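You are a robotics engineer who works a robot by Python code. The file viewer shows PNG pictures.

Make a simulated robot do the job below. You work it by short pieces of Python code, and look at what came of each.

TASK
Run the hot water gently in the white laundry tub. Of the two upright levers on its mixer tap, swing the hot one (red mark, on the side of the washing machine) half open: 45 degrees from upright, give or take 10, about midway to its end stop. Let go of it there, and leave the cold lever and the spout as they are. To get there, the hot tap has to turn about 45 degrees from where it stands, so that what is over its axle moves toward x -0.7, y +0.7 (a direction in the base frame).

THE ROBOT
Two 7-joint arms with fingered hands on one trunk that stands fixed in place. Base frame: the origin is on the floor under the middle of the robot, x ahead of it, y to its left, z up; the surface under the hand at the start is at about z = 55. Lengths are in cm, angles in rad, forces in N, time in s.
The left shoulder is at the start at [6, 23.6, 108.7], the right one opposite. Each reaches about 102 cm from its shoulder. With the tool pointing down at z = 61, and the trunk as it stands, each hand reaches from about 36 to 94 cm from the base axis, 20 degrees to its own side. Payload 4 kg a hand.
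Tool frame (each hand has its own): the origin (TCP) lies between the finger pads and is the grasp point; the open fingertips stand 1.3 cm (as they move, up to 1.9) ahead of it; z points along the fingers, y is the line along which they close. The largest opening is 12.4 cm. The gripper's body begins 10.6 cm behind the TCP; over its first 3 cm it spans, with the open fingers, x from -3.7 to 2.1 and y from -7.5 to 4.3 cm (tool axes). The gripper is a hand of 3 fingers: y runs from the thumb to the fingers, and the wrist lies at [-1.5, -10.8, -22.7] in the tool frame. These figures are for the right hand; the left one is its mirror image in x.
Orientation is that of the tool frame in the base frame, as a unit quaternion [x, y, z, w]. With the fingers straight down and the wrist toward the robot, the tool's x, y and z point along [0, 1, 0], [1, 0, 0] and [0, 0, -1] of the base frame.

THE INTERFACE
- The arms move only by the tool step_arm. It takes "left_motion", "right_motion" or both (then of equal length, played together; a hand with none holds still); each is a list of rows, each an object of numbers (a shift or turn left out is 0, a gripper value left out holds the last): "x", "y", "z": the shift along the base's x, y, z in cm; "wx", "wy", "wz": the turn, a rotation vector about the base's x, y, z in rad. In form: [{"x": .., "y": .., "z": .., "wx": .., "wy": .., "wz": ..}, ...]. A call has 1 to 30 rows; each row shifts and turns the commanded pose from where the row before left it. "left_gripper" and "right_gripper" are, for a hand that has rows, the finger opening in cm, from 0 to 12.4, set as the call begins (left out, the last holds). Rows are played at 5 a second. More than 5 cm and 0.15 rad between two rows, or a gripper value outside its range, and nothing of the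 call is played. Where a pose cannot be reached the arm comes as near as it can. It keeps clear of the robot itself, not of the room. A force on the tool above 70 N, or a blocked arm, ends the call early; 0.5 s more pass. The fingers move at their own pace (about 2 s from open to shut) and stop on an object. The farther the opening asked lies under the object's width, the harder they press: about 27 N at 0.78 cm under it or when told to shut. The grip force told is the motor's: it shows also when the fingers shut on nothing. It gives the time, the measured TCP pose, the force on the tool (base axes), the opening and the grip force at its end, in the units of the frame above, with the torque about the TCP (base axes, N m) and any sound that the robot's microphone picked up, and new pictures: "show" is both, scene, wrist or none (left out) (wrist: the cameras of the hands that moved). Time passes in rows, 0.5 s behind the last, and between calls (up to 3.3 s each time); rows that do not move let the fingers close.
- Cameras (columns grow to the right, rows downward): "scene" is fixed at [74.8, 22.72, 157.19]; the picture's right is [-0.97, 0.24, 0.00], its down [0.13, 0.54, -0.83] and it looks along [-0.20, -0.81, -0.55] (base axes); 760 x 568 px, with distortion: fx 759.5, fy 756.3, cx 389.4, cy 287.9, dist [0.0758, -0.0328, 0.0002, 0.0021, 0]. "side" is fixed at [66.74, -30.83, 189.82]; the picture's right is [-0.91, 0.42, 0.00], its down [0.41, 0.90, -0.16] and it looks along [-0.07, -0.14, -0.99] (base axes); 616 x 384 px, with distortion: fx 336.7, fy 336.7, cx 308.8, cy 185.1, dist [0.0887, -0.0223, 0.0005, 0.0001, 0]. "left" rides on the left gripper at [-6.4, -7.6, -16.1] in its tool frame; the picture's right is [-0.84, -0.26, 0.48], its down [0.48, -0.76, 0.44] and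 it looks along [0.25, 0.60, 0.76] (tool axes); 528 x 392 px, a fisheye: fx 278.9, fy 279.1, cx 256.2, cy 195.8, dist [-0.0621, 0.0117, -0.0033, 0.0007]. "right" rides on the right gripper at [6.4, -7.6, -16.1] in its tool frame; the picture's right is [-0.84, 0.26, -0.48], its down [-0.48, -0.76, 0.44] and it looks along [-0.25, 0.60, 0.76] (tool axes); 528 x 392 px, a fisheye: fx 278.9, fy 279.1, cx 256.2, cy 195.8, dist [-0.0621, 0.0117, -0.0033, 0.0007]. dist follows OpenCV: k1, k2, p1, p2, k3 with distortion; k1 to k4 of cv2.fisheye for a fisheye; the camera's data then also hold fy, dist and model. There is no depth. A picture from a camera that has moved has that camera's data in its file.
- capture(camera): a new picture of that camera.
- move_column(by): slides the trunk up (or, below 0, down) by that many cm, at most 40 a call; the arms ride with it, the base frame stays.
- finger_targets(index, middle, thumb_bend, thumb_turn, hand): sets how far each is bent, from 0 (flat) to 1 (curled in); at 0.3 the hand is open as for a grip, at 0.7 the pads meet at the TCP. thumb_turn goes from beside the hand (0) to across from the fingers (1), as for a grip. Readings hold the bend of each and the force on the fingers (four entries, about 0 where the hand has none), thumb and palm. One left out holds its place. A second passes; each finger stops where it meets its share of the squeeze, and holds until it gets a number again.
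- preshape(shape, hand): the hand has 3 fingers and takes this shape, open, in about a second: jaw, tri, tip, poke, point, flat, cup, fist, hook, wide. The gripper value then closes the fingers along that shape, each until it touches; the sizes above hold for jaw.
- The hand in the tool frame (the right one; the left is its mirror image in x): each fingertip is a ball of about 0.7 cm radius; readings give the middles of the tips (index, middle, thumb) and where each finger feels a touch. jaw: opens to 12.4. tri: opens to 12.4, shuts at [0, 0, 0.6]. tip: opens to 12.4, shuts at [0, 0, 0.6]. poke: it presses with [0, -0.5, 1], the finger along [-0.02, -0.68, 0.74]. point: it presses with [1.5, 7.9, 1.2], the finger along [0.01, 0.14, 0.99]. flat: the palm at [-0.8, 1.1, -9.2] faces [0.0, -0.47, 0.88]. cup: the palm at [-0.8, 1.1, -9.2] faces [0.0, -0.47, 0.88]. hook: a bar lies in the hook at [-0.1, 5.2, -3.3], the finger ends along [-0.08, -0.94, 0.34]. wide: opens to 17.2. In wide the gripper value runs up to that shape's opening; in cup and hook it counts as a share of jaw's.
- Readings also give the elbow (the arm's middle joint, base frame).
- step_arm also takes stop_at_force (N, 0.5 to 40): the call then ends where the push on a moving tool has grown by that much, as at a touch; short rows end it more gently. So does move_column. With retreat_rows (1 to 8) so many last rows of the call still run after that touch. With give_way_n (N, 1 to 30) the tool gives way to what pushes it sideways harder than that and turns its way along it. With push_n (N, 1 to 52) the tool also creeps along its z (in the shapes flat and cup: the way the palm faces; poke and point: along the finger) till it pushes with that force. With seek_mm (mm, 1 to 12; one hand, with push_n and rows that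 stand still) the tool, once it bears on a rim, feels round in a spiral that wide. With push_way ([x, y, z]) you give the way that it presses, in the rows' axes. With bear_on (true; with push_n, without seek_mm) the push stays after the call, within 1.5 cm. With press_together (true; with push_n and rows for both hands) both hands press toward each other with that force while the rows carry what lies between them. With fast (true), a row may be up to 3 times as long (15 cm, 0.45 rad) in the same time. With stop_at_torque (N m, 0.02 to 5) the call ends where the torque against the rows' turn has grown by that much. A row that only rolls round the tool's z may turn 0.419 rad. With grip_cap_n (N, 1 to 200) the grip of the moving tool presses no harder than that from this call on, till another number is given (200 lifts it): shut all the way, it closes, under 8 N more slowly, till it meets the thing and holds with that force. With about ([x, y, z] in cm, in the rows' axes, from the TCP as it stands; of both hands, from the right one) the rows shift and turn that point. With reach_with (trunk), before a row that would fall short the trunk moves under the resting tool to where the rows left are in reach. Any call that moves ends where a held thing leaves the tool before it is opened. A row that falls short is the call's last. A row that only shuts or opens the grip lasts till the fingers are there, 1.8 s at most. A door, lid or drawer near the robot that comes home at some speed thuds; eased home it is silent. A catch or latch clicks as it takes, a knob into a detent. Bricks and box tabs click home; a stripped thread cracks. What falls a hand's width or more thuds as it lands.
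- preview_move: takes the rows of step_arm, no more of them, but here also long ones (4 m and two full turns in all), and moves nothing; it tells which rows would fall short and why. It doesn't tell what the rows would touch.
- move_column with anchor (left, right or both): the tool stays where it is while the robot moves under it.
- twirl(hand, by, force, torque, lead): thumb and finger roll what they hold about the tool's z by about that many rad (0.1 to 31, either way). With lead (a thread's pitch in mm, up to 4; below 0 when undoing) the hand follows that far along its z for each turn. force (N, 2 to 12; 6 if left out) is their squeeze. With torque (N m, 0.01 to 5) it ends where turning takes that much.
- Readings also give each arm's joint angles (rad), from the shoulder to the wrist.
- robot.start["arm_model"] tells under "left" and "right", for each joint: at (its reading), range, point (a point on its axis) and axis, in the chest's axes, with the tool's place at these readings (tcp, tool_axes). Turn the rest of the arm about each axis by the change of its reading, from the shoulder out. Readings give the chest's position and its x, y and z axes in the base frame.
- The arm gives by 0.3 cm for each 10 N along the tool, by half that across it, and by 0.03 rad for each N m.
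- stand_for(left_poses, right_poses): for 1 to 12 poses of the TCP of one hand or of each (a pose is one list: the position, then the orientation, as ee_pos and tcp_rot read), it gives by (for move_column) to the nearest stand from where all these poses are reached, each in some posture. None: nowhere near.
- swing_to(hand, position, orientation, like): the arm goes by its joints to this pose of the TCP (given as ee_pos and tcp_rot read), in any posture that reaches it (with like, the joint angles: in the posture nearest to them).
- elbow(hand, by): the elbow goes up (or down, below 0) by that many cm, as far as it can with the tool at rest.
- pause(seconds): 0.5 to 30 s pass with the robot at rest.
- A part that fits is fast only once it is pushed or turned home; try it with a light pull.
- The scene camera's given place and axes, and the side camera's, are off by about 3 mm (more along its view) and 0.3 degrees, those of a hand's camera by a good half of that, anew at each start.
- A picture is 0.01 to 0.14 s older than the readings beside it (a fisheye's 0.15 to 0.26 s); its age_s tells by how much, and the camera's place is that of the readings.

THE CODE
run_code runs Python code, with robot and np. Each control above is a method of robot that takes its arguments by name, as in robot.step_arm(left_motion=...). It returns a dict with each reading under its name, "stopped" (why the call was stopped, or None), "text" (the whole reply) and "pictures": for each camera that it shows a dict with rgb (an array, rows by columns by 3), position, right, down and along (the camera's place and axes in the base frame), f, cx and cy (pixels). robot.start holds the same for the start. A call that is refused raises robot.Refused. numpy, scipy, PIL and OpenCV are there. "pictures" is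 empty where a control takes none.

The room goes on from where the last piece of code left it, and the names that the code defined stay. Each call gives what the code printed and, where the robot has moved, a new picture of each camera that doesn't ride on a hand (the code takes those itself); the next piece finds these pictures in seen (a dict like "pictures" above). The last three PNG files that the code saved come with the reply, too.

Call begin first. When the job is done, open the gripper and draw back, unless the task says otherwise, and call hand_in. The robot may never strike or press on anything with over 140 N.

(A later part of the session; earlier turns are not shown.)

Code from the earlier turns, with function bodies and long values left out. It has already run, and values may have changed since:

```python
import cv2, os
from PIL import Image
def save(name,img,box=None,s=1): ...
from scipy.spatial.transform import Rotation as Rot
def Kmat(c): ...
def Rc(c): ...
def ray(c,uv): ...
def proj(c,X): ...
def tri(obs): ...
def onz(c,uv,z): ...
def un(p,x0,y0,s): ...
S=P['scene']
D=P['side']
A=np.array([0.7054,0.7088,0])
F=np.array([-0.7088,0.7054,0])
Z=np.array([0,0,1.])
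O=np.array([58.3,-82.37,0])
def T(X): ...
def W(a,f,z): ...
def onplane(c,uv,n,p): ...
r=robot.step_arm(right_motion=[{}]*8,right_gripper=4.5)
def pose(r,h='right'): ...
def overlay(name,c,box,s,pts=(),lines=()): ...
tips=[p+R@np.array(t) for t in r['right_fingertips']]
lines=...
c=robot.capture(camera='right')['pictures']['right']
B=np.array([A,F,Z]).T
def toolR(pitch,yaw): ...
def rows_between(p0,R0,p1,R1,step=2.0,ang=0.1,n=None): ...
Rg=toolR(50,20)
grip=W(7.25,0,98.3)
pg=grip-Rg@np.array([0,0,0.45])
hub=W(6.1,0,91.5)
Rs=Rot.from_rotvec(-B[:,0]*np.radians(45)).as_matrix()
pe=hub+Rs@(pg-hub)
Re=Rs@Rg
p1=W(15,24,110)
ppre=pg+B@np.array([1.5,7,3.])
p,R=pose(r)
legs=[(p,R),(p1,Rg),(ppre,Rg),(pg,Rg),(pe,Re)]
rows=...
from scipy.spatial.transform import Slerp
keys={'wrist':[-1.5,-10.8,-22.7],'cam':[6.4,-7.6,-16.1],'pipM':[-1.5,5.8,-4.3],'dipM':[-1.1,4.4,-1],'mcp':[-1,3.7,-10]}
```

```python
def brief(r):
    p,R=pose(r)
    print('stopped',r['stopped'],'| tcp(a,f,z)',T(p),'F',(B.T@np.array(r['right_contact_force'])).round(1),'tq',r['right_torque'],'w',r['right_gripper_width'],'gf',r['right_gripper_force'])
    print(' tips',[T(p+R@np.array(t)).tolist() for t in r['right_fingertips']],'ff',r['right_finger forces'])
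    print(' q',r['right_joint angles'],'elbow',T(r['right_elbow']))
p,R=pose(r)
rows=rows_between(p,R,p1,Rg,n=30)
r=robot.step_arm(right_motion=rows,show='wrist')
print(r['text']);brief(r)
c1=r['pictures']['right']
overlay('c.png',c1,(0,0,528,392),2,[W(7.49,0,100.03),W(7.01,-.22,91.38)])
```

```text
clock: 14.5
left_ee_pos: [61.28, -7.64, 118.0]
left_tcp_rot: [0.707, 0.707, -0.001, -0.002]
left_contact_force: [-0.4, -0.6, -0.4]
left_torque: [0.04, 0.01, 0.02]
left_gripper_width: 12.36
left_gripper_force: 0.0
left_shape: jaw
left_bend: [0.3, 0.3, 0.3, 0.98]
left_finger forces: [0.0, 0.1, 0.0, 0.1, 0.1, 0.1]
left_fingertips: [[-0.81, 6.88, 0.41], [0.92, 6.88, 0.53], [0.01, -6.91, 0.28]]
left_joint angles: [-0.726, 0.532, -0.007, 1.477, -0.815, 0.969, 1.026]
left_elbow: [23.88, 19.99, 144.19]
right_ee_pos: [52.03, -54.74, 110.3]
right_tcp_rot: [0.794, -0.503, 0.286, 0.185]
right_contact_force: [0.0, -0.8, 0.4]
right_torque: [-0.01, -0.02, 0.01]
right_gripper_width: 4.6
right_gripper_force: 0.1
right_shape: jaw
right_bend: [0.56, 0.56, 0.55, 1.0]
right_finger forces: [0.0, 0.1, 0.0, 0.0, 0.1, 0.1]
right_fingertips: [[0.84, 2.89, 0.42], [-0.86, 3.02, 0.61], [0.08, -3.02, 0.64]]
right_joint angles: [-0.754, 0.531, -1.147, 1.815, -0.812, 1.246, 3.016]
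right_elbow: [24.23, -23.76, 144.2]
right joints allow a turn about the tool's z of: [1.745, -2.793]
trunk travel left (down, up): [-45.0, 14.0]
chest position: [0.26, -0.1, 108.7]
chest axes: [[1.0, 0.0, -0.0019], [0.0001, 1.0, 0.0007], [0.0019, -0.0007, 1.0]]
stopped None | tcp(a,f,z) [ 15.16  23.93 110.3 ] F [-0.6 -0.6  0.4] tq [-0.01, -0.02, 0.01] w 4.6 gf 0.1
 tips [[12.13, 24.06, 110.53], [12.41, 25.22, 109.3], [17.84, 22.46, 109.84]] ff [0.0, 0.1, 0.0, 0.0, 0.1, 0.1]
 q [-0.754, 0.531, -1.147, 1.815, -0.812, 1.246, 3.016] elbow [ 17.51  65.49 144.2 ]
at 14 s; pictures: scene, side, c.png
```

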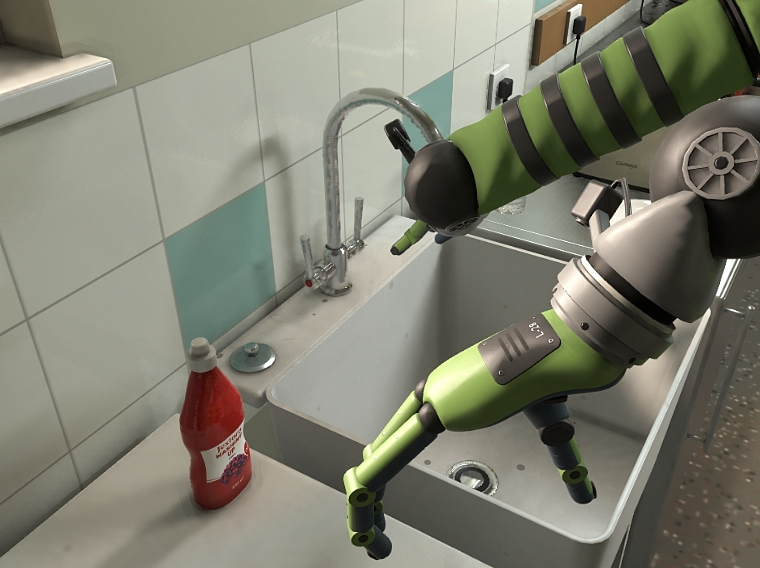

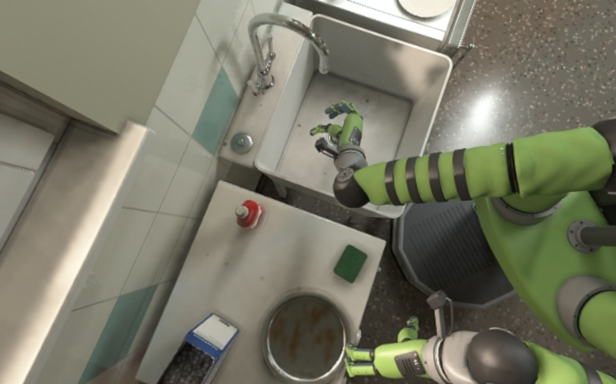

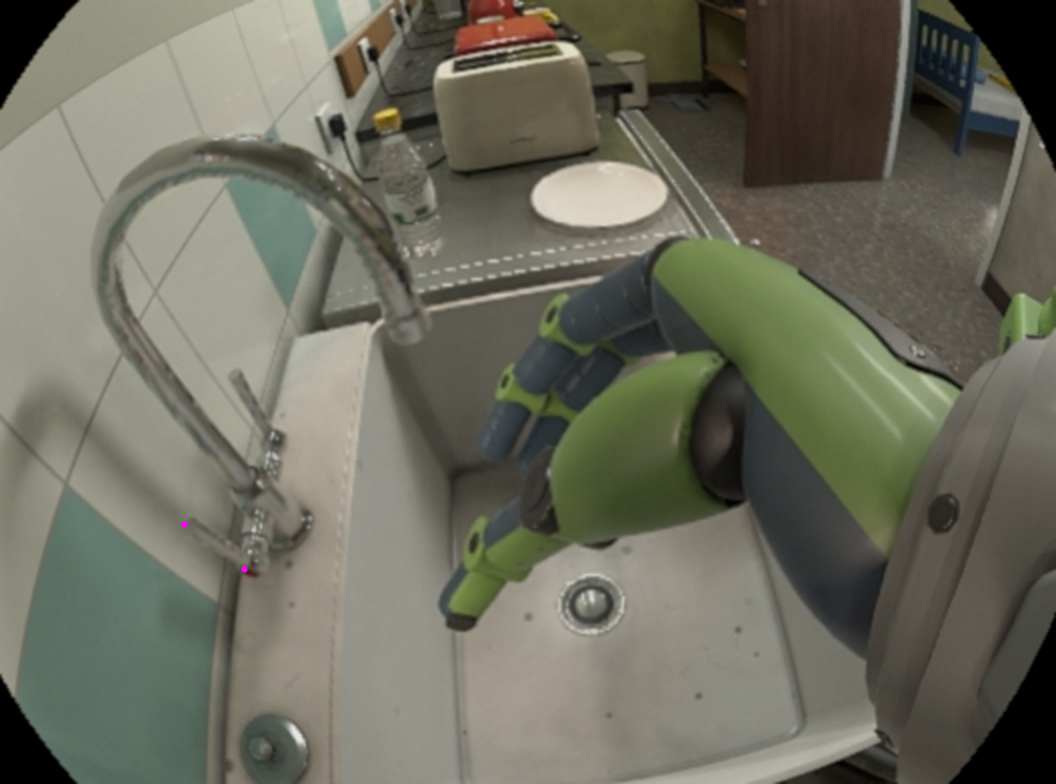

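```python
from scipy.optimize import least_squares
M=robot.start['arm_model']['right']
q0=np.array(M['at']);lim=np.array(M['range']);pts=np.array(M['point']);axs=np.array(M['axis'])
chest=np.array(r['chest position'])
def fk(q):
    Rr_=np.eye(3);t=np.zeros(3);js=[]
    for i in range(7):
        js.append(Rr_@pts[i]+t+chest)
        Ri=Rot.from_rotvec(axs[i]/np.linalg.norm(axs[i])*(q[i]-q0[i])).as_matrix()
        t=t+Rr_@(pts[i]-Ri@pts[i]);Rr_=Rr_@Ri
    return Rr_@np.array(M['tcp'])+t+chest,Rr_@np.array(M['tool_axes']).T,js
q=np.array(r['right_joint angles'])
pp,RR,js=fk(q);print(pp,pose(r)[0],Rot.from_matrix(RR@pose(r)[1].T).magnitude())
def ik(p,R,qi,ez):
    def f(q):
        a,b,js=fk(q);return np.r_[a-p,30*Rot.from_matrix(b@R.T).as_rotvec(),0.1*(js[3][2]-ez)]
    s=least_squares(f,qi);return s.x,np.linalg.norm(s.fun[:6]),fk(s.x)[2]
for name,(pp,RR) in dict(now=(p1,Rg),pre=(ppre,Rg),grip=(pg,Rg),end=(pe,Re)).items():
    qi=q.copy()
    for ez in (145,138,132,125,118,110,102,95):
        qi,e,js=ik(pp,RR,qi,ez);print(name,ez,qi.round(2),round(e,2),'elbow',T(js[3]).round(0))
```

```text
[ 51.87624607 -54.58965873 110.68934259] [ 52.03 -54.74 110.3 ] 0.005104876310618207
now 145 [-0.6   0.43 -0.92  1.82 -0.93  1.33  3.11] 0.0 elbow [ 14.  63. 145.]
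now 138 [-0.86  0.96 -1.6   1.82 -0.28  0.99  2.59] 0.0 elbow [ 31.  71. 138.]
now 132 [-0.83  1.18 -1.78  1.82  0.06  0.96  2.3 ] 0.0 elbow [ 37.  72. 132.]
now 125 [-0.77  1.4  -1.95  1.82  0.38  1.01  2.02] 0.0 elbow [ 41.  71. 125.]
now 118 [-0.68  1.58 -2.11  1.82  0.64  1.12  1.81] 0.0 elbow [ 43.  69. 118.]
now 110 [-0.53  1.77 -2.33  1.82  0.89  1.29  1.61] 0.0 elbow [ 43.  66. 110.]
now 102 [-0.32  1.93 -2.61  1.82  1.12  1.53  1.46] 0.0 elbow [ 40.  62. 102.]
now 95 [ 0.01  2.04 -3.01  1.82  1.35  1.85  1.35] 0.0 elbow [34. 55. 95.]
pre 145 [ 0.06  0.65 -0.53  1.41 -1.01  1.19  2.98] 0.1 elbow [ 14.  50. 135.]
pre 138 [ 0.07  0.66 -0.52  1.4  -1.01  1.2   2.98] 0.03 elbow [ 14.  50. 135.]
pre 132 [ 0.64  0.63  0.37  1.4  -1.45  1.54  3.1 ] 0.0 elbow [  3.  46. 132.]
pre 125 [ 0.98  0.81  0.99  1.4  -1.81  1.85  3.08] 0.0 elbow [ -3.  43. 125.]
pre 118 [ 1.09  1.02  1.34  1.4  -2.11  2.06  2.99] 0.0 elbow [ -5.  41. 118.]
pre 110 [ 1.11  1.25  1.64  1.4  -2.5   2.25  2.79] 0.0 elbow [ -5.  40. 110.]
pre 102 [ 1.05  1.49  1.94  1.4  -3.02  2.35  2.46] 0.0 elbow [ -2.  40. 102.]
pre 95 [ 0.89  1.74  2.32  1.4  -3.67  2.28  2.04] 0.0 elbow [ 6. 41. 95.]
grip 145 [ 0.25  0.81 -0.42  1.11 -1.    1.21  2.86] 0.22 elbow [ 14.  45. 129.]
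grip 138 [ 0.25  0.82 -0.42  1.1  -1.    1.21  2.86] 0.13 elbow [ 14.  45. 129.]
grip 132 [ 0.25  0.82 -0.42  1.1  -1.    1.21  2.86] 0.05 elbow [ 14.  45. 129.]
grip 125 [ 0.71  0.83  0.48  1.09 -1.59  1.56  2.96] 0.0 elbow [  4.  42. 125.]
grip 118 [ 0.95  1.02  1.08  1.09 -2.05  1.83  2.89] 0.0 elbow [ -1.  40. 118.]
grip 110 [ 1.01  1.26  1.54  1.09 -2.53  2.03  2.7 ] 0.0 elbow [ -2.  39. 110.]
grip 102 [ 0.96  1.51  1.99  1.09 -3.13  2.12  2.4 ] 0.0 elbow [  2.  39. 102.]
grip 95 [ 0.63  1.82  2.83  1.09 -4.12  1.89  1.93] 0.01 elbow [15. 42. 95.]
end 145 [ 0.17  0.8  -0.44  1.68 -1.77  1.17  4.29] 0.16 elbow [ 16.  46. 130.]
end 138 [ 0.17  0.81 -0.44  1.68 -1.77  1.17  4.29] 0.09 elbow [ 16.  46. 130.]
end 132 [ 0.17  0.81 -0.44  1.67 -1.77  1.17  4.29] 0.02 elbow [ 16.  46. 130.]
end 125 [ 0.79  0.81  0.43  1.67 -2.15  1.61  4.11] 0.0 elbow [  1.  42. 125.]
end 118 [ 1.07  0.98  0.87  1.67 -2.42  1.83  3.92] 0.0 elbow [ -6.  41. 118.]
end 110 [ 1.21  1.19  1.18  1.67 -2.72  1.97  3.68] 0.0 elbow [ -9.  41. 110.]
end 102 [ 1.27  1.4   1.42  1.67 -3.03  2.03  3.43] 0.0 elbow [-10.  42. 102.]
end 95 [ 1.29  1.6   1.61  1.67 -3.32  2.03  3.19] 0.0 elbow [-9. 44. 95.]
at 14 s; pictures: none, as the robot has not moved
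```

```python
def ikw(wr,qi,ea):
    def f(x):
        js=fk(np.r_[x,0,0,0])[2];return np.r_[js[5]-wr,0.1*((js[3]-O)@A-ea)]
    return least_squares(f,qi[:4]).x
q=np.array(r['right_joint angles'])
q4=ikw(W(16,49,130),q,6)
qB=np.r_[q4,-0.85,0.3,2.6];qC=np.r_[q4,-0.85+np.pi,-0.3,2.6-np.pi]
qD=np.array([-0.6,0.43,-0.92,1.82,-0.93+np.pi,-1.33,3.11-np.pi])
print(qB.round(2),qC.round(2))
keys2=dict(tcp=[0,0,0],**keys)
for qa,qb in [(q,qB),(qB,qC),(qC,qD)]:
    for t in np.linspace(0.2,1,5):
        a,b,js=fk(qa+(qb-qa)*t)
        print({k:T(a+b@np.array(v)).round(0).tolist() for k,v in keys2.items() if k in('tcp','wrist','cam','pipM')},'el',T(js[3]).round(0))
    print()
```

```text
[-1.78  0.44 -2.21  2.32 -0.85  0.3   2.6 ] [-1.78  0.44 -2.21  2.32  2.29 -0.3  -0.54]
{'tcp': [16.0, 25.0, 112.0], 'wrist': [28.0, 38.0, 129.0], 'cam': [23.0, 29.0, 129.0], 'pipM': [11.0, 29.0, 114.0]} el [ 17.  69. 146.]
{'tcp': [17.0, 25.0, 113.0], 'wrist': [26.0, 41.0, 130.0], 'cam': [22.0, 31.0, 130.0], 'pipM': [11.0, 29.0, 114.0]} el [ 15.  73. 147.]
{'tcp': [18.0, 27.0, 113.0], 'wrist': [22.0, 44.0, 131.0], 'cam': [21.0, 33.0, 131.0], 'pipM': [11.0, 30.0, 114.0]} el [ 12.  76. 148.]
{'tcp': [19.0, 28.0, 113.0], 'wrist': [19.0, 47.0, 131.0], 'cam': [19.0, 36.0, 131.0], 'pipM': [12.0, 30.0, 114.0]} el [  9.  78. 148.]
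{'tcp': [21.0, 31.0, 113.0], 'wrist': [16.0, 49.0, 130.0], 'cam': [18.0, 38.0, 130.0], 'pipM': [13.0, 32.0, 113.0]} el [  6.  80. 149.]

{'tcp': [25.0, 32.0, 114.0], 'wrist': [16.0, 49.0, 130.0], 'cam': [19.0, 39.0, 130.0], 'pipM': [18.0, 32.0, 112.0]} el [  6.  80. 149.]
{'tcp': [27.0, 31.0, 116.0], 'wrist': [16.0, 49.0, 130.0], 'cam': [20.0, 39.0, 132.0], 'pipM': [20.0, 30.0, 114.0]} el [  6.  80. 149.]
{'tcp': [26.0, 29.0, 118.0], 'wrist': [16.0, 49.0, 130.0], 'cam': [19.0, 39.0, 133.0], 'pipM': [19.0, 29.0, 116.0]} el [  6.  80. 149.]
{'tcp': [23.0, 29.0, 117.0], 'wrist': [16.0, 49.0, 130.0], 'cam': [18.0, 39.0, 132.0], 'pipM': [16.0, 29.0, 116.0]} el [  6.  80. 149.]
{'tcp': [21.0, 31.0, 113.0], 'wrist': [16.0, 49.0, 130.0], 'cam': [18.0, 38.0, 130.0], 'pipM': [13.0, 32.0, 113.0]} el [  6.  80. 149.]

{'tcp': [19.0, 29.0, 112.0], 'wrist': [20.0, 46.0, 130.0], 'cam': [20.0, 36.0, 130.0], 'pipM': [12.0, 31.0, 113.0]} el [  9.  77. 148.]
{'tcp': [18.0, 27.0, 111.0], 'wrist': [23.0, 44.0, 130.0], 'cam': [21.0, 33.0, 129.0], 'pipM': [12.0, 30.0, 112.0]} el [ 12.  74. 148.]
{'tcp': [17.0, 25.0, 111.0], 'wrist': [26.0, 41.0, 128.0], 'cam': [23.0, 30.0, 128.0], 'pipM': [11.0, 29.0, 112.0]} el [ 13.  70. 147.]
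{'tcp': [16.0, 24.0, 110.0], 'wrist': [29.0, 38.0, 127.0], 'cam': [23.0, 28.0, 127.0], 'pipM': [11.0, 29.0, 112.0]} el [ 14.  67. 146.]
{'tcp': [15.0, 24.0, 110.0], 'wrist': [30.0, 35.0, 126.0], 'cam': [24.0, 26.0, 126.0], 'pipM': [11.0, 30.0, 112.0]} el [ 14.  63. 145.]
at 14 s; pictures: none, as the robot has not moved
```

```python
def swing(qt):
    a,b,js=fk(qt)
    r=robot.swing_to(hand='right',position=a.tolist(),orientation=Rot.from_matrix(b).as_quat().tolist(),like=[float(x) for x in qt])
    brief(r);return r
r=swing(qB)
if r['stopped'] is None:
    r=swing(qC)
print(r['text'])
```

```text
stopped None | tcp(a,f,z) [ 20.69  30.83 113.2 ] F [-0.1 -0.3 -0.7] tq [-0.01, 0.02, 0.01] w 4.6 gf 0.0
 tips [[18.65, 28.71, 112.44], [18.54, 29.76, 111.08], [23.51, 31.78, 114.01]] ff [0.0, 0.0, 0.1, 0.1, 0.0, 0.1]
 q [-1.747, 0.475, -2.194, 2.318, -0.742, 0.281, 2.505] elbow [  6.96  80.47 148.67]
stopped None | tcp(a,f,z) [ 20.71  30.85 113.21] F [-0.5 -0.1 -0.4] tq [0.0, -0.01, -0.01] w 4.6 gf 0.1
 tips [[18.67, 28.73, 112.45], [18.56, 29.77, 111.09], [23.53, 31.81, 114.02]] ff [0.0, 0.0, 0.1, 0.0, 0.0, 0.0]
 q [-1.812, 0.438, -2.225, 2.32, 2.26, -0.319, -0.511] elbow [  5.5   79.93 148.44]
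clock: 22.7
left_ee_pos: [61.3, -7.63, 117.98]
left_tcp_rot: [0.707, 0.707, -0.001, -0.002]
left_contact_force: [0.3, -0.3, 0.0]
left_torque: [-0.01, 0.01, -0.02]
left_gripper_width: 12.36
left_gripper_force: 0.0
left_shape: jaw
left_bend: [0.3, 0.3, 0.3, 0.98]
left_finger forces: [0.1, 0.0, 0.1, 0.1, 0.0, 0.1]
left_fingertips: [[-0.81, 6.88, 0.41], [0.92, 6.88, 0.53], [0.01, -6.91, 0.28]]
left_joint angles: [-0.724, 0.536, -0.007, 1.475, -0.815, 0.969, 1.025]
left_elbow: [23.88, 19.99, 144.19]
right_ee_pos: [51.04, -45.93, 113.21]
right_tcp_rot: [0.873, -0.202, 0.428, -0.118]
right_contact_force: [-0.3, -0.4, -0.4]
right_torque: [0.0, -0.01, -0.01]
right_gripper_width: 4.6
right_gripper_force: 0.1
right_shape: jaw
right_bend: [0.56, 0.56, 0.55, 1.0]
right_finger forces: [0.0, 0.0, 0.1, 0.0, 0.0, 0.0]
right_fingertips: [[0.84, 2.89, 0.42], [-0.86, 3.02, 0.61], [0.08, -3.02, 0.64]]
right_joint angles: [-1.812, 0.438, -2.225, 2.32, 2.26, -0.319, -0.511]
right_elbow: [5.52, -22.09, 148.44]
trunk travel left (down, up): [-45.0, 14.0]
chest position: [0.05, 0.04, 108.72]
chest axes: [[1.0, 0.0, -0.0014], [0.0, 1.0, 0.0007], [0.0014, -0.0007, 1.0]]
at 23 s; pictures: scene, side
```

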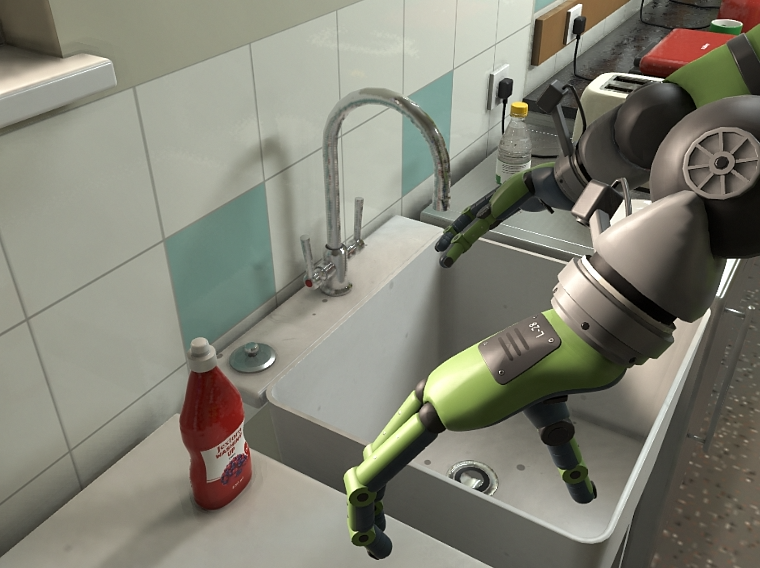

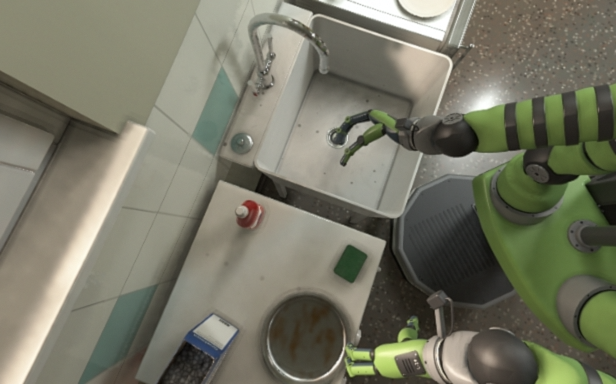

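```python
def goto(r,p1_,R1_,step=1.5,ang=0.07,tail=0,**kw):
    p,R=pose(r)
    rows=rows_between(p,R,p1_,R1_,step,ang)+[{}]*tail
    r=robot.step_arm(right_motion=rows,**kw);brief(r);return r
r=goto(r,p1,Rg)
if r['stopped'] is None:
    r=goto(r,pg+B@np.array([3.,11,4.]),Rg,tail=2,show='wrist',stop_at_force=6)
    c2=r['pictures']['right']
    overlay('c.png',c2,(0,0,528,392),2,[W(7.49,0,100.03),W(7.01,-.22,91.38)])
    save('a.png',c2['rgb'],(80,170,260,350),5)
```

```text
stopped None | tcp(a,f,z) [ 15.03  24.09 110.07] F [ 0.2 -0.8  0. ] tq [0.02, 0.0, -0.03] w 4.6 gf 0.1
 tips [[12.01, 24.22, 110.29], [12.29, 25.38, 109.05], [17.71, 22.61, 109.63]] ff [0.0, 0.1, 0.0, 0.0, 0.0, 0.1]
 q [-0.852, 0.716, -1.389, 1.824, 2.541, -1.105, -0.286] elbow [ 23.55  68.47 142.35]
stopped None | tcp(a,f,z) [ 10.21  11.25 102.66] F [-1.1  0.4  0. ] tq [0.03, -0.01, 0.0] w 4.6 gf 0.0
 tips [[7.18, 11.38, 102.88], [7.46, 12.53, 101.64], [12.89, 9.77, 102.22]] ff [0.0, 0.1, 0.0, 0.1, 0.0, 0.0]
 q [-0.337, 0.787, -1.096, 1.545, 2.496, -0.997, -0.309] elbow [ 23.02  56.19 136.21]
at 33 s; pictures: scene, side, c.png, a.png
```

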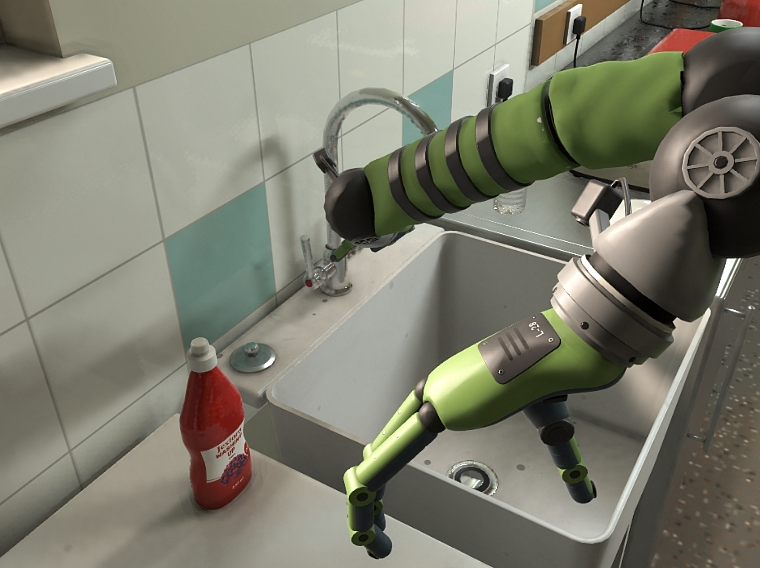

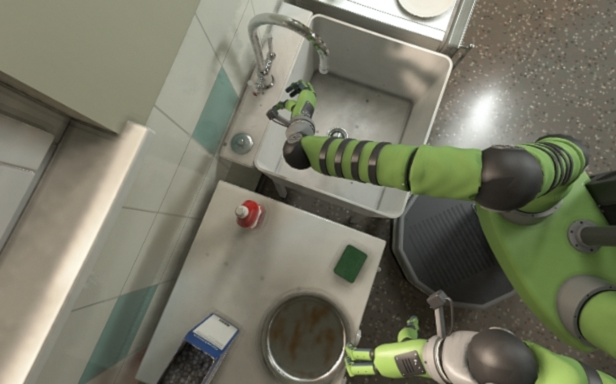

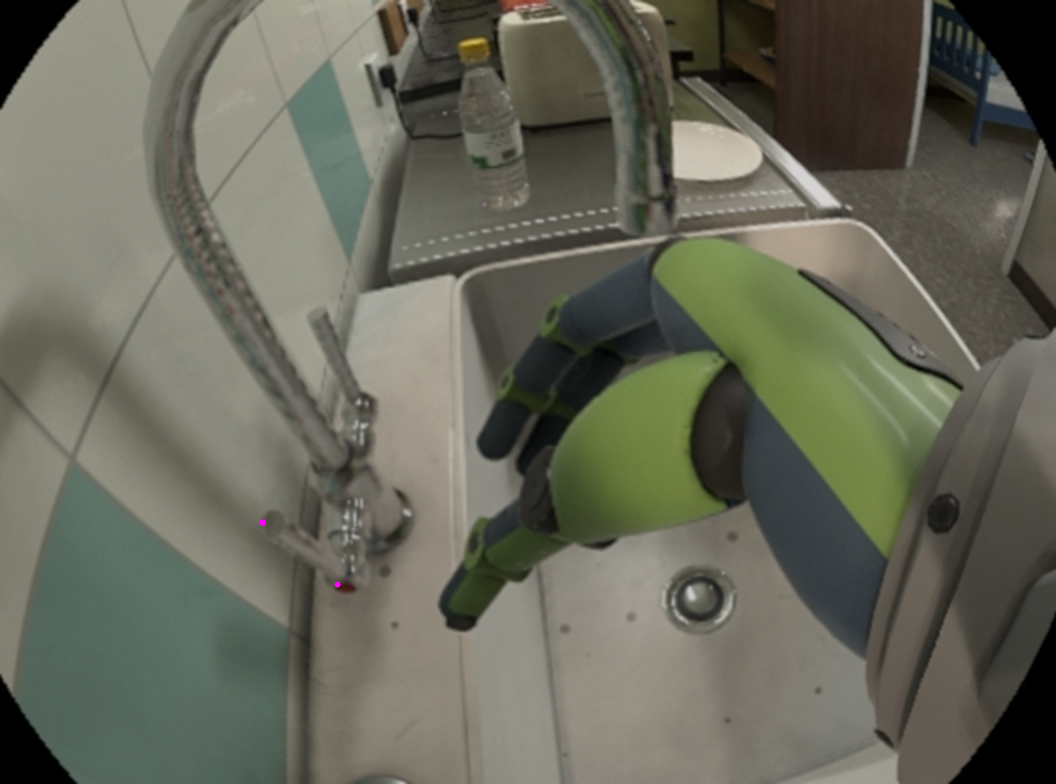

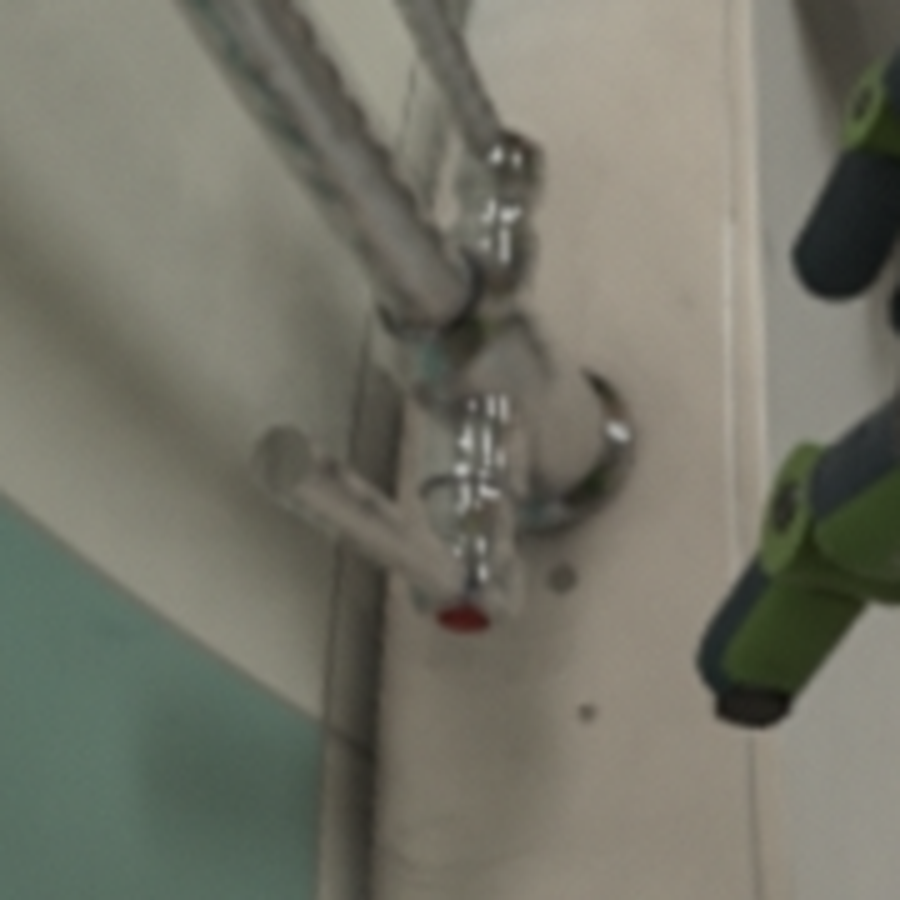

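```python
obs={'top':[(S,un((210,405),270,170,6)),(D,un((210,580),220,0,7)),(c1,un((192,523),0,0,2)),(c2,un((282,458),80,170,5))],
'red':[(S,un((231,680),270,170,6)),(D,un((246,659),220,0,7)),(c1,un((251,574),0,0,2)),(c2,un((463,618),80,170,5))],
'spot':[(S,un((328,783),270,170,6)),(D,un((299,654),220,0,7)),(c1,un((289,563),0,0,2)),(c2,un((563,578),80,170,5))],
'spot2':[(S,un((264,866),270,170,6)),(D,un((286,738),220,0,7)),(c1,un((291,604),0,0,2)),(c2,un((587,713),80,170,5))],
'cold':[(S,un((536,172),270,170,6)),(D,un((342,250),220,0,7)),(c1,un((236,374),0,0,2)),(c2,un((318,315),0,0,2))]}
for k,o in obs.items():
    for nm,idx in [('all',[0,1,2,3]),('hand',[2,3]),('scene+hand',[0,2,3])]:
        X,e=tri([o[i] for i in idx]);print(k,nm,T(X),e)
save('a.png',c1['rgb'],(70,170,190,310),7)
```

```text
top all [7.210e+00 1.000e-02 9.957e+01] [0.3, 0.27, 0.28, 0.21]
top hand [ 6.940e+00 -9.000e-02  9.907e+01] [0.05, 0.05]
top scene+hand [ 7.4   0.35 99.86] [0.32, 0.24, 0.1]
red all [ 7.11  0.   91.2 ] [0.29, 0.29, 0.37, 0.22]
red hand [ 6.970e+00 -6.000e-02  9.056e+01] [0.09, 0.09]
red scene+hand [ 7.5   0.47 91.72] [0.29, 0.26, 0.13]
spot all [ 4.12  0.73 86.48] [0.24, 0.28, 0.33, 0.16]
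spot hand [ 3.69  0.52 85.53] [0.0, 0.0]
spot scene+hand [ 4.32  1.02 86.79] [0.27, 0.26, 0.04]
spot2 all [ 8.18  1.52 86.53] [0.2, 0.17, 0.25, 0.12]
spot2 hand [ 7.93  1.36 85.78] [0.04, 0.04]
spot2 scene+hand [ 8.3   1.7  86.73] [0.22, 0.2, 0.09]
cold all [-7.82  0.   99.42] [0.44, 0.3, 0.36, 0.27]
cold hand [-7.96  0.12 99.06] [0.04, 0.04]
cold scene+hand [ -6.41   1.04 100.45] [0.35, 0.34, 0.18]
at 33 s; pictures: a.png
```

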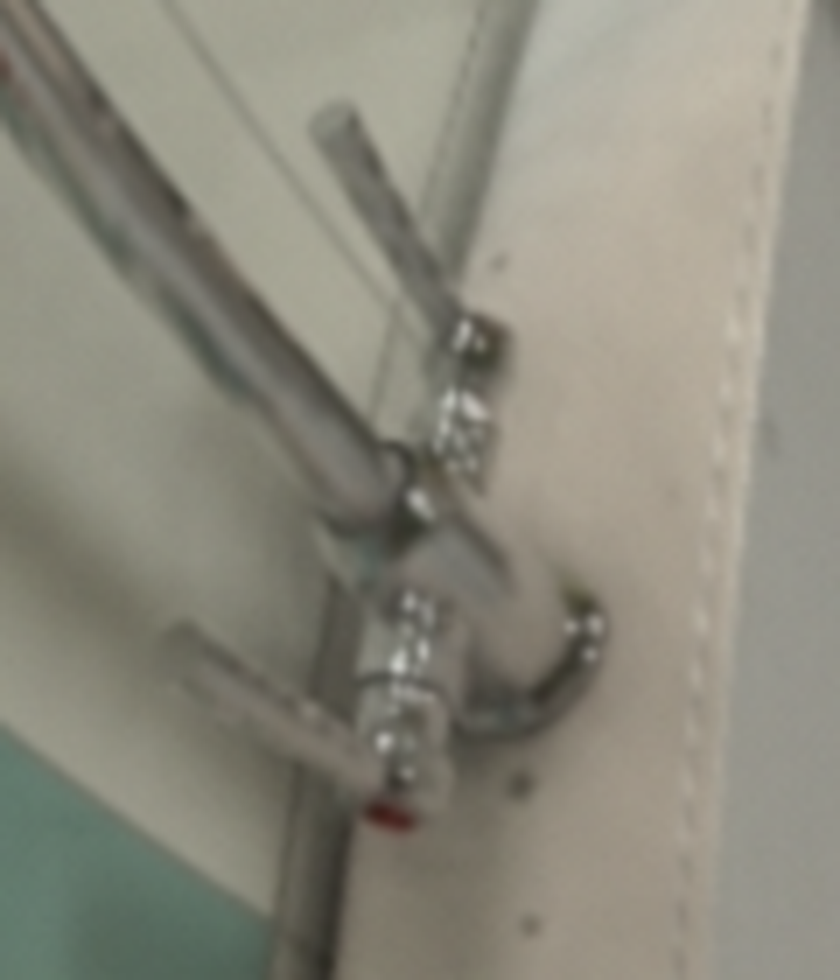

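```python
grip=W(6.9,0,97.7); pg=grip-Rg@np.array([0,0,0.45])
r=goto(r,pg+B@np.array([0.3,4,1.]),Rg,step=0.8,tail=2,show='wrist',stop_at_force=5,right_gripper=3.6)
c3=r['pictures']['right']
p,R=pose(r);tips=[p+R@np.array(t) for t in r['right_fingertips']]
overlay('c.png',c3,(0,0,528,392),2,[W(7.1,0,99.4),W(7.05,0,90.9)]+tips)
save('a.png',c3['rgb'],(130,170,310,350),5)
```

```text
stopped None | tcp(a,f,z) [ 7.48  4.44 98.83] F [-0.2 -0.1  0.1] tq [-0.03, 0.0, 0.01] w 3.68 gf 0.1
 tips [[4.73, 4.44, 98.99], [5.29, 5.61, 97.89], [9.8, 3.07, 98.26]] ff [0.0, 0.0, 0.0, 0.1, 0.0, 0.0]
 q [-0.072, 0.86, -0.935, 1.312, 2.485, -1.004, -0.356] elbow [ 20.65  49.61 131.34]
at 37 s; pictures: scene, side, c.png, a.png
```

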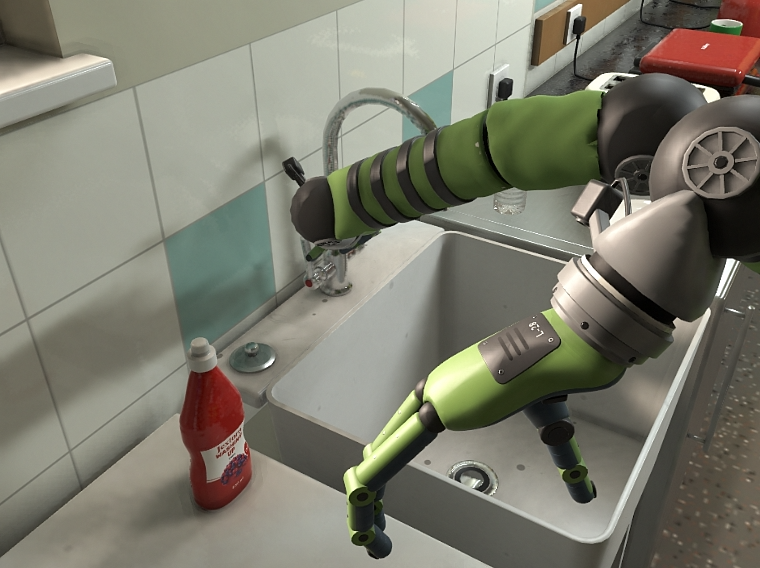

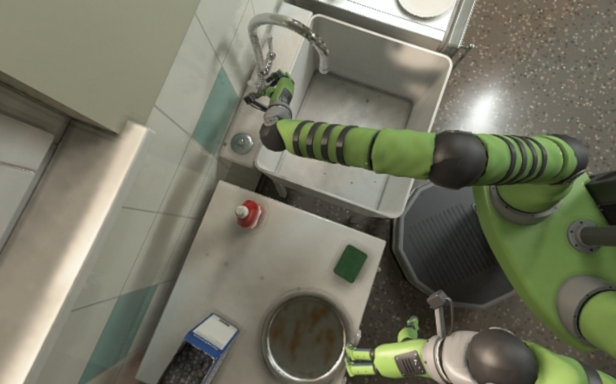

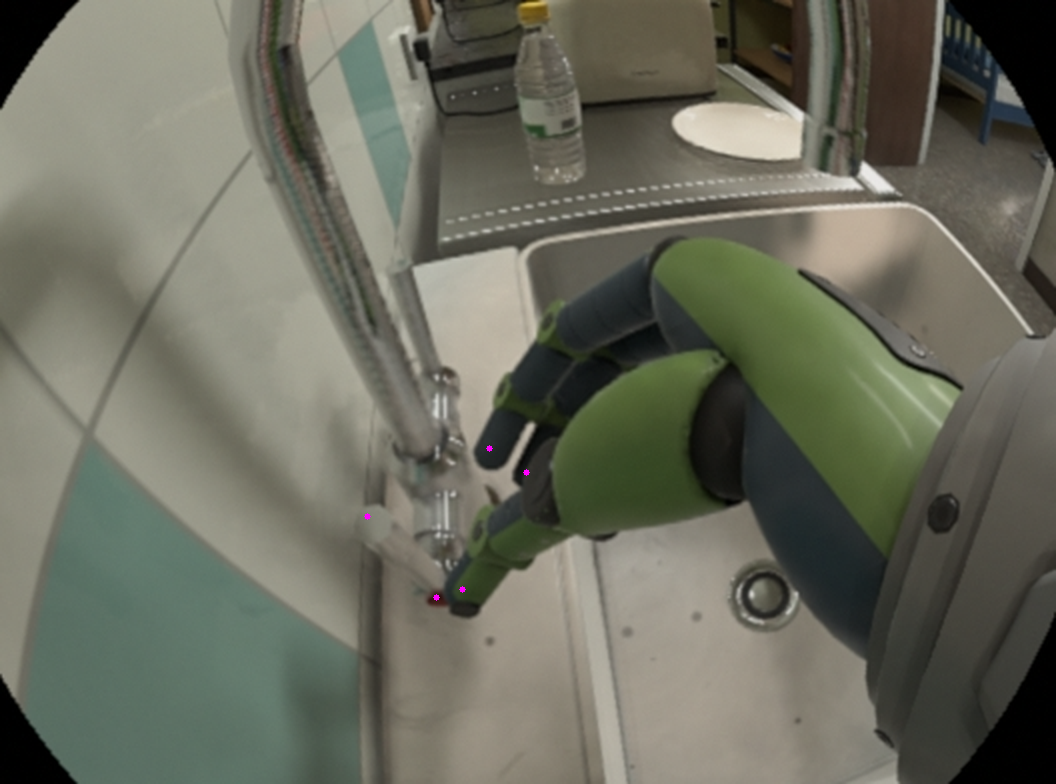

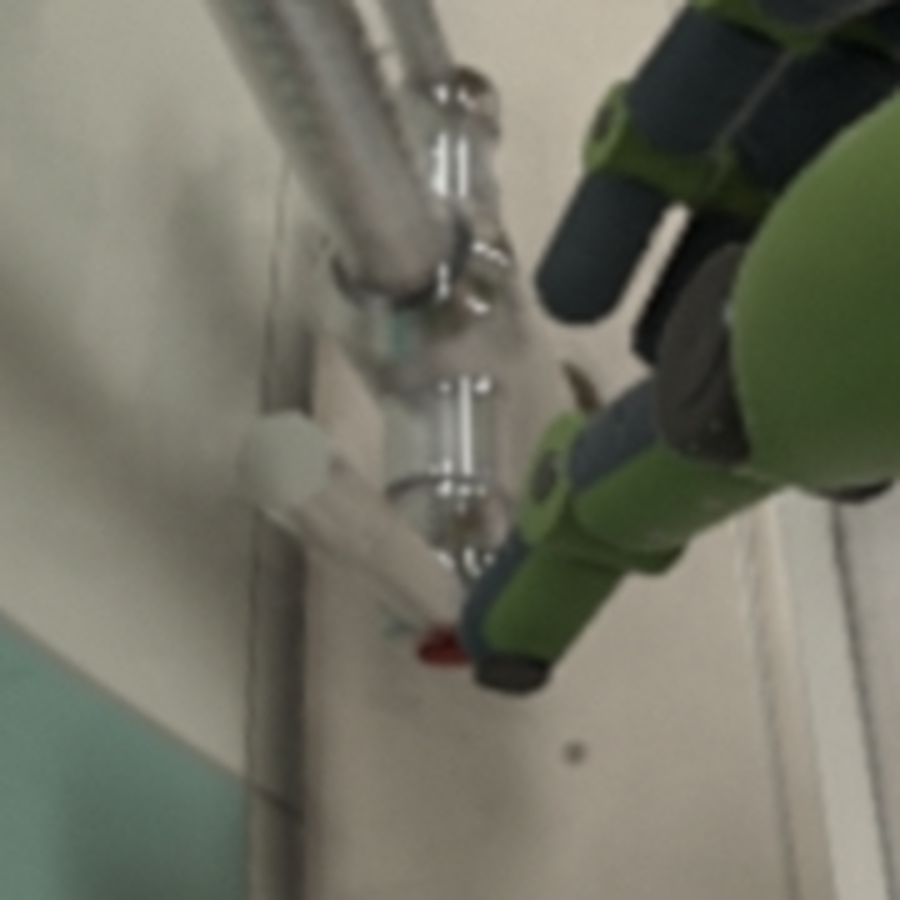

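```python
obs['top'].append((c3,un((286,460),130,170,5)));obs['red'].append((c3,un((448,648),130,170,5)))
for k in ('top','red'):
    for nm,idx in [('all',[0,1,2,3,4]),('hand',[2,3,4])]:
        X,e=tri([obs[k][i] for i in idx]);print(k,nm,T(X),e)
grip=W(7.0,0.0,97.7); pg=grip-Rg@np.array([0,0,0.45])
r=goto(r,pg,Rg,step=0.4,tail=2,show='wrist',stop_at_force=4)
c4=r['pictures']['right']
p,R=pose(r);tips=[p+R@np.array(t) for t in r['right_fingertips']]
overlay('c.png',c4,(0,0,528,392),2,[W(7.1,0,99.4),W(7.05,0,90.9)]+tips)
save('a.png',c4['rgb'],(160,170,340,350),5)
```

```text
top all [ 7.36  0.17 99.68] [0.32, 0.34, 0.28, 0.15, 0.29]
top hand [ 7.28  0.26 99.45] [0.14, 0.07, 0.19]
red all [ 7.22  0.13 91.35] [0.28, 0.39, 0.34, 0.17, 0.18]
red hand [ 7.12  0.12 90.84] [0.08, 0.12, 0.04]
stopped None | tcp(a,f,z) [ 7.13  0.12 98.2 ] F [1.5 2.2 0.4] tq [-0.06, 0.01, 0.01] w 3.78 gf 0.0
 tips [[4.38, 0.11, 98.36], [4.94, 1.28, 97.26], [9.55, -1.27, 97.45]] ff [0.0, 0.0, 0.0, 0.1, 2.7, 0.0]
 q [0.068, 0.92, -0.841, 1.101, 2.494, -1.072, -0.419] elbow [ 19.08  46.49 127.52]
at 40 s; pictures: scene, side, c.png, a.png
```

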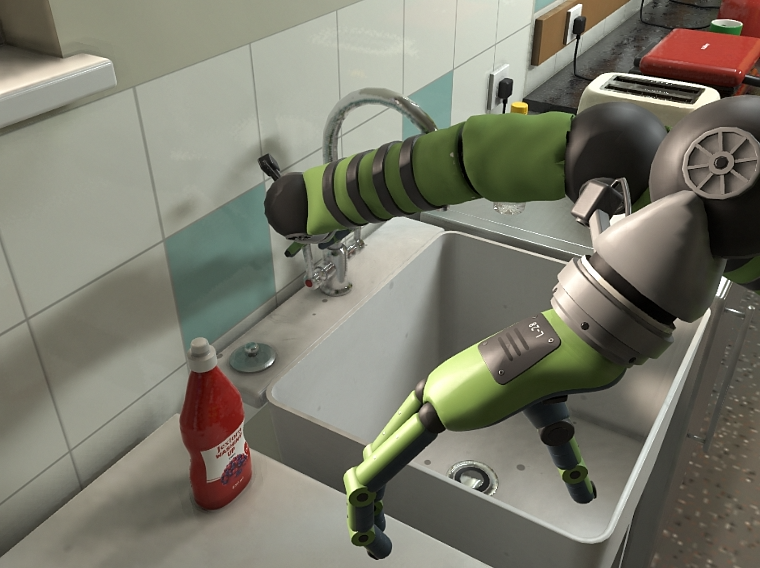

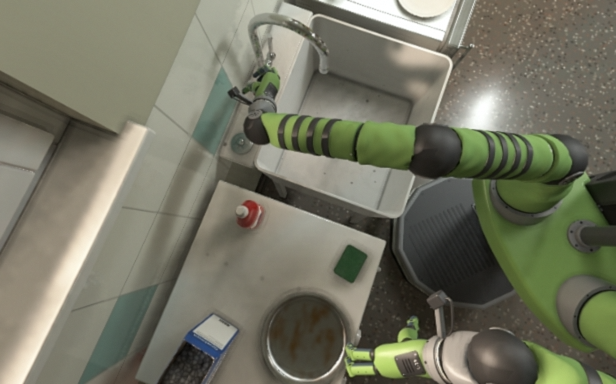

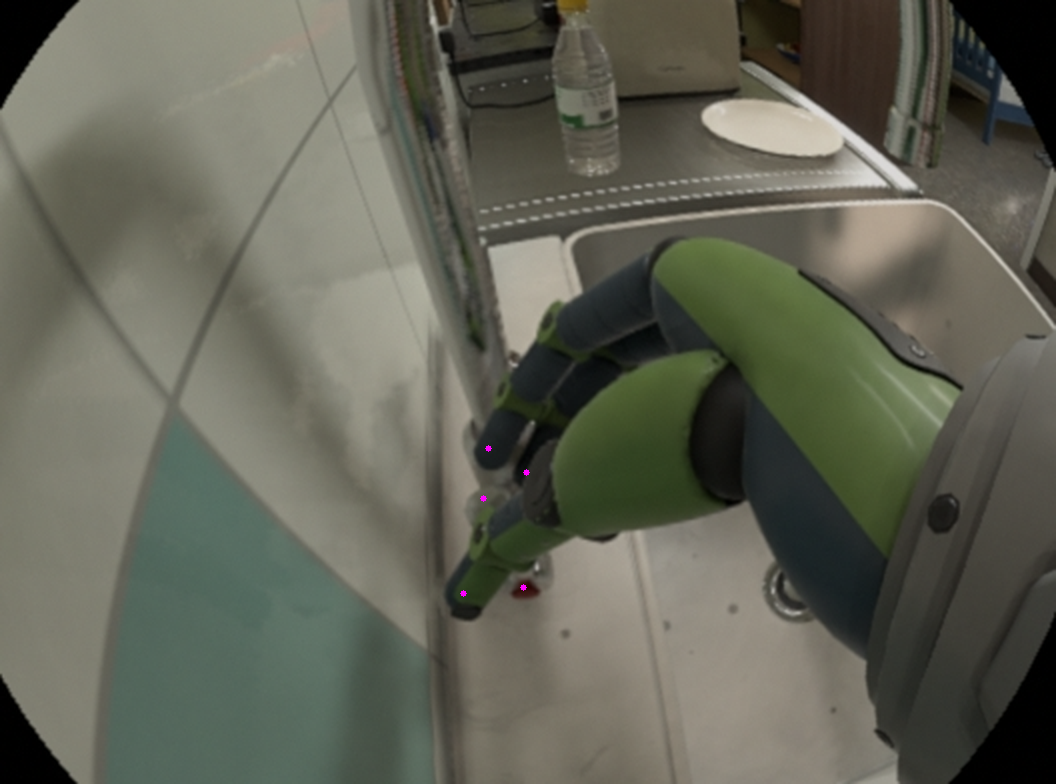

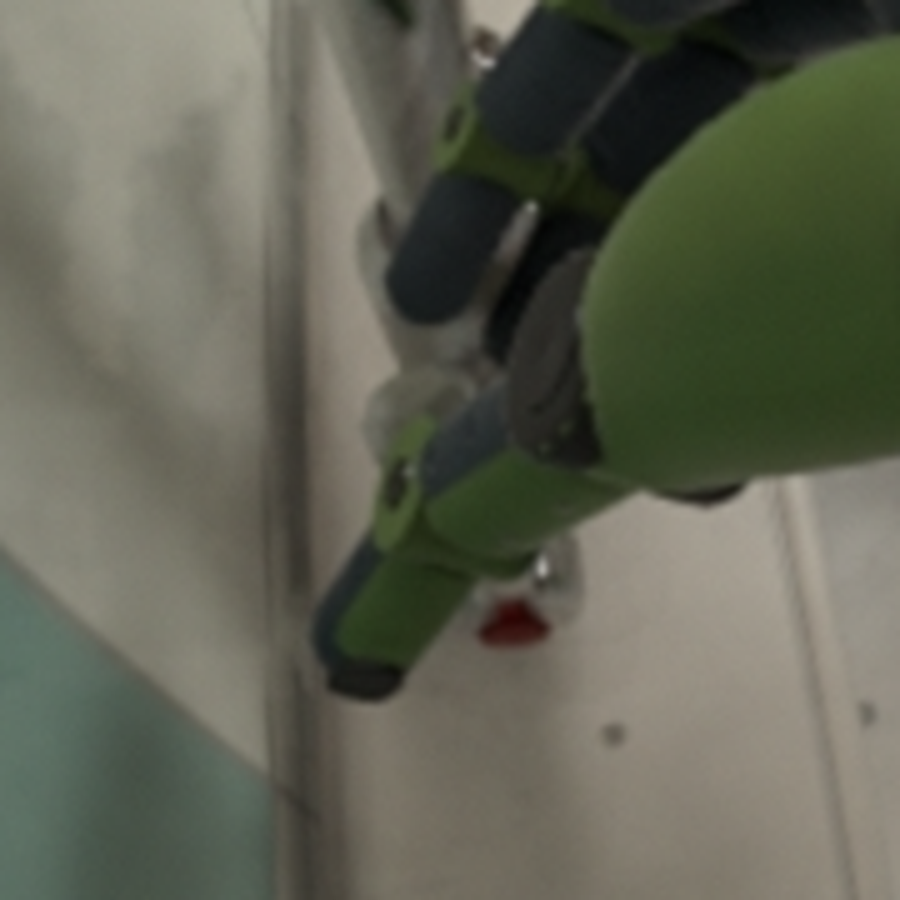

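```python
print(r['text'])
p,R=pose(r)
for X in (W(7.25,0.15,99.5),W(7.0,0.12,98),W(6.85,0.1,97)): print(R.T@(X-p))
save('a.png',seen['scene']['rgb'],(260,200,380,310),7)
```

```text
clock: 39.7
left_ee_pos: [61.31, -7.64, 117.98]
left_tcp_rot: [0.707, 0.707, -0.001, -0.002]
left_contact_force: [-1.1, 0.4, 0.1]
left_mean force: [-0.24, -0.23, 0.18]
left_torque: [-0.02, 0.0, -0.01]
left_gripper_width: 12.36
left_gripper_force: 0.1
left_shape: jaw
left_bend: [0.3, 0.3, 0.3, 0.98]
left_finger forces: [0.0, 0.1, 0.0, 0.1, 0.1, 0.0]
left_fingertips: [[-0.81, 6.88, 0.41], [0.92, 6.88, 0.53], [0.01, -6.91, 0.28]]
left_joint angles: [-0.726, 0.532, -0.009, 1.478, -0.815, 0.969, 1.026]
left_elbow: [23.43, 19.91, 144.38]
right_ee_pos: [63.25, -77.23, 98.2]
right_tcp_rot: [0.793, -0.504, 0.289, 0.184]
right_contact_force: [-0.5, 2.6, 0.4]
right_mean force: [-0.58, 2.99, 0.77]
right_torque: [-0.06, 0.01, 0.01]
right_gripper_width: 3.78
right_gripper_force: 0.0
right_shape: jaw
right_bend: [0.58, 0.59, 0.58, 1.0]
right_finger forces: [0.0, 0.0, 0.0, 0.1, 2.7, 0.0]
right_fingertips: [[0.83, 2.59, 0.49], [-0.87, 2.46, 0.5], [-0.12, -2.74, 0.88]]
right_touch: [-, -, [0.58, -0.8, -1.38]]
right_joint angles: [0.068, 0.92, -0.841, 1.101, 2.494, -1.072, -0.419]
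right_elbow: [38.81, -36.05, 127.52]
right joints allow a turn about the tool's z of: [3.665, -1.222]
trunk travel left (down, up): [-45.0, 14.0]
chest position: [0.27, -0.06, 108.69]
chest axes: [[1.0, 0.0002, -0.0024], [-0.0002, 1.0, 0.001], [0.0024, -0.001, 1.0]]
[ 0.78309486 -0.09609428 -1.04010379]
[-0.09539727  0.12774859  0.18118451]
[-0.68542129  0.26131826  0.991697  ]
at 40 s; pictures: a.png
```

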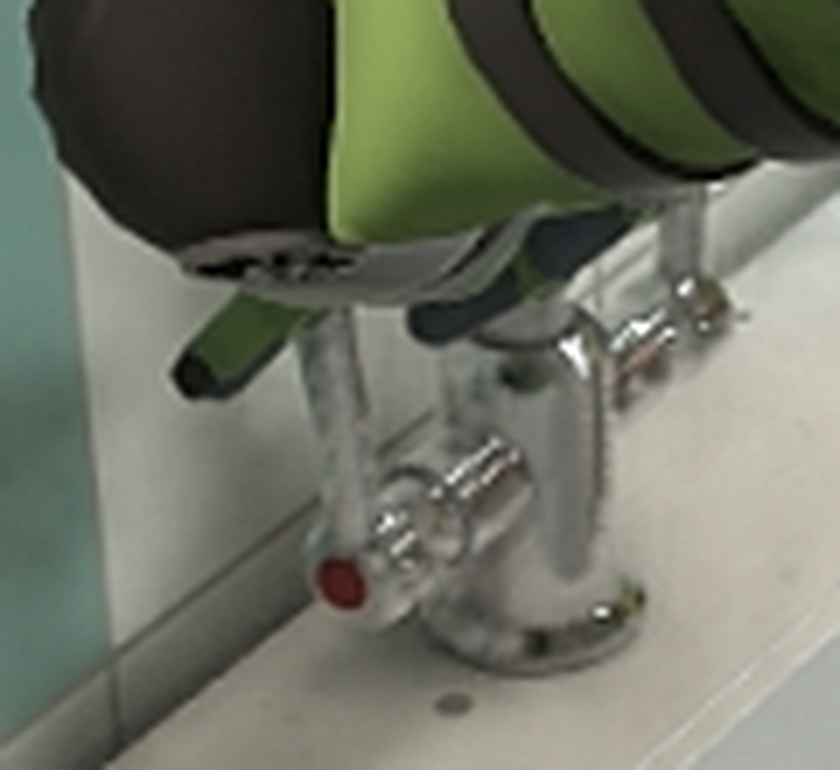

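```python
def row(d,w=(0,0,0)): return dict(zip(['x','y','z','wx','wy','wz'],map(float,[*d,*w])))
d=B@np.array([0.1,0.4,0.25])
r=robot.step_arm(right_motion=[row(d/2)]*2+[{}]*2);brief(r)
r=robot.step_arm(right_motion=[{}]*12,right_gripper=0,grip_cap_n=7,show='wrist');brief(r)
print(r.get('right_touch'),B.T@np.array(r['right_mean force']))
c5=r['pictures']['right']
save('a.png',c5['rgb'],(160,170,340,350),5)
save('b.png',robot.capture(camera='scene')['pictures']['scene']['rgb'],(260,200,380,310),7)
```

```text
stopped None | tcp(a,f,z) [ 7.26  0.48 98.42] F [ 0.1  0.3 -0.4] tq [-0.03, -0.03, -0.01] w 3.57 gf 0.1
 tips [[4.5, 0.48, 98.59], [5.07, 1.65, 97.49], [9.41, -0.82, 97.77]] ff [0.0, 0.0, 0.0, 0.1, 0.3, 0.2]
 q [0.056, 0.909, -0.845, 1.124, 2.487, -1.068, -0.412] elbow [ 19.15  46.57 128.12]
stopped None | tcp(a,f,z) [ 7.23  0.51 98.4 ] F [-2.5  2.6  0.9] tq [-0.02, 0.04, -0.01] w 1.46 gf 7.8
 tips [[6.35, -0.15, 98.53], [6.64, 1.18, 97.42], [9.09, -0.69, 97.72]] ff [4.8, 2.8, 0.0, 0.0, 4.4, 0.0]
 q [0.056, 0.911, -0.845, 1.122, 2.487, -1.07, -0.41] elbow [ 19.23  46.78 127.87]
[[0.62, 0.24, 0.38], [-0.55, 0.42, 1.09], [0.55, -0.92, -0.64]] [-1.32755489  0.75272704  0.63      ]
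at 45 s; pictures: scene, side, a.png, b.png
```

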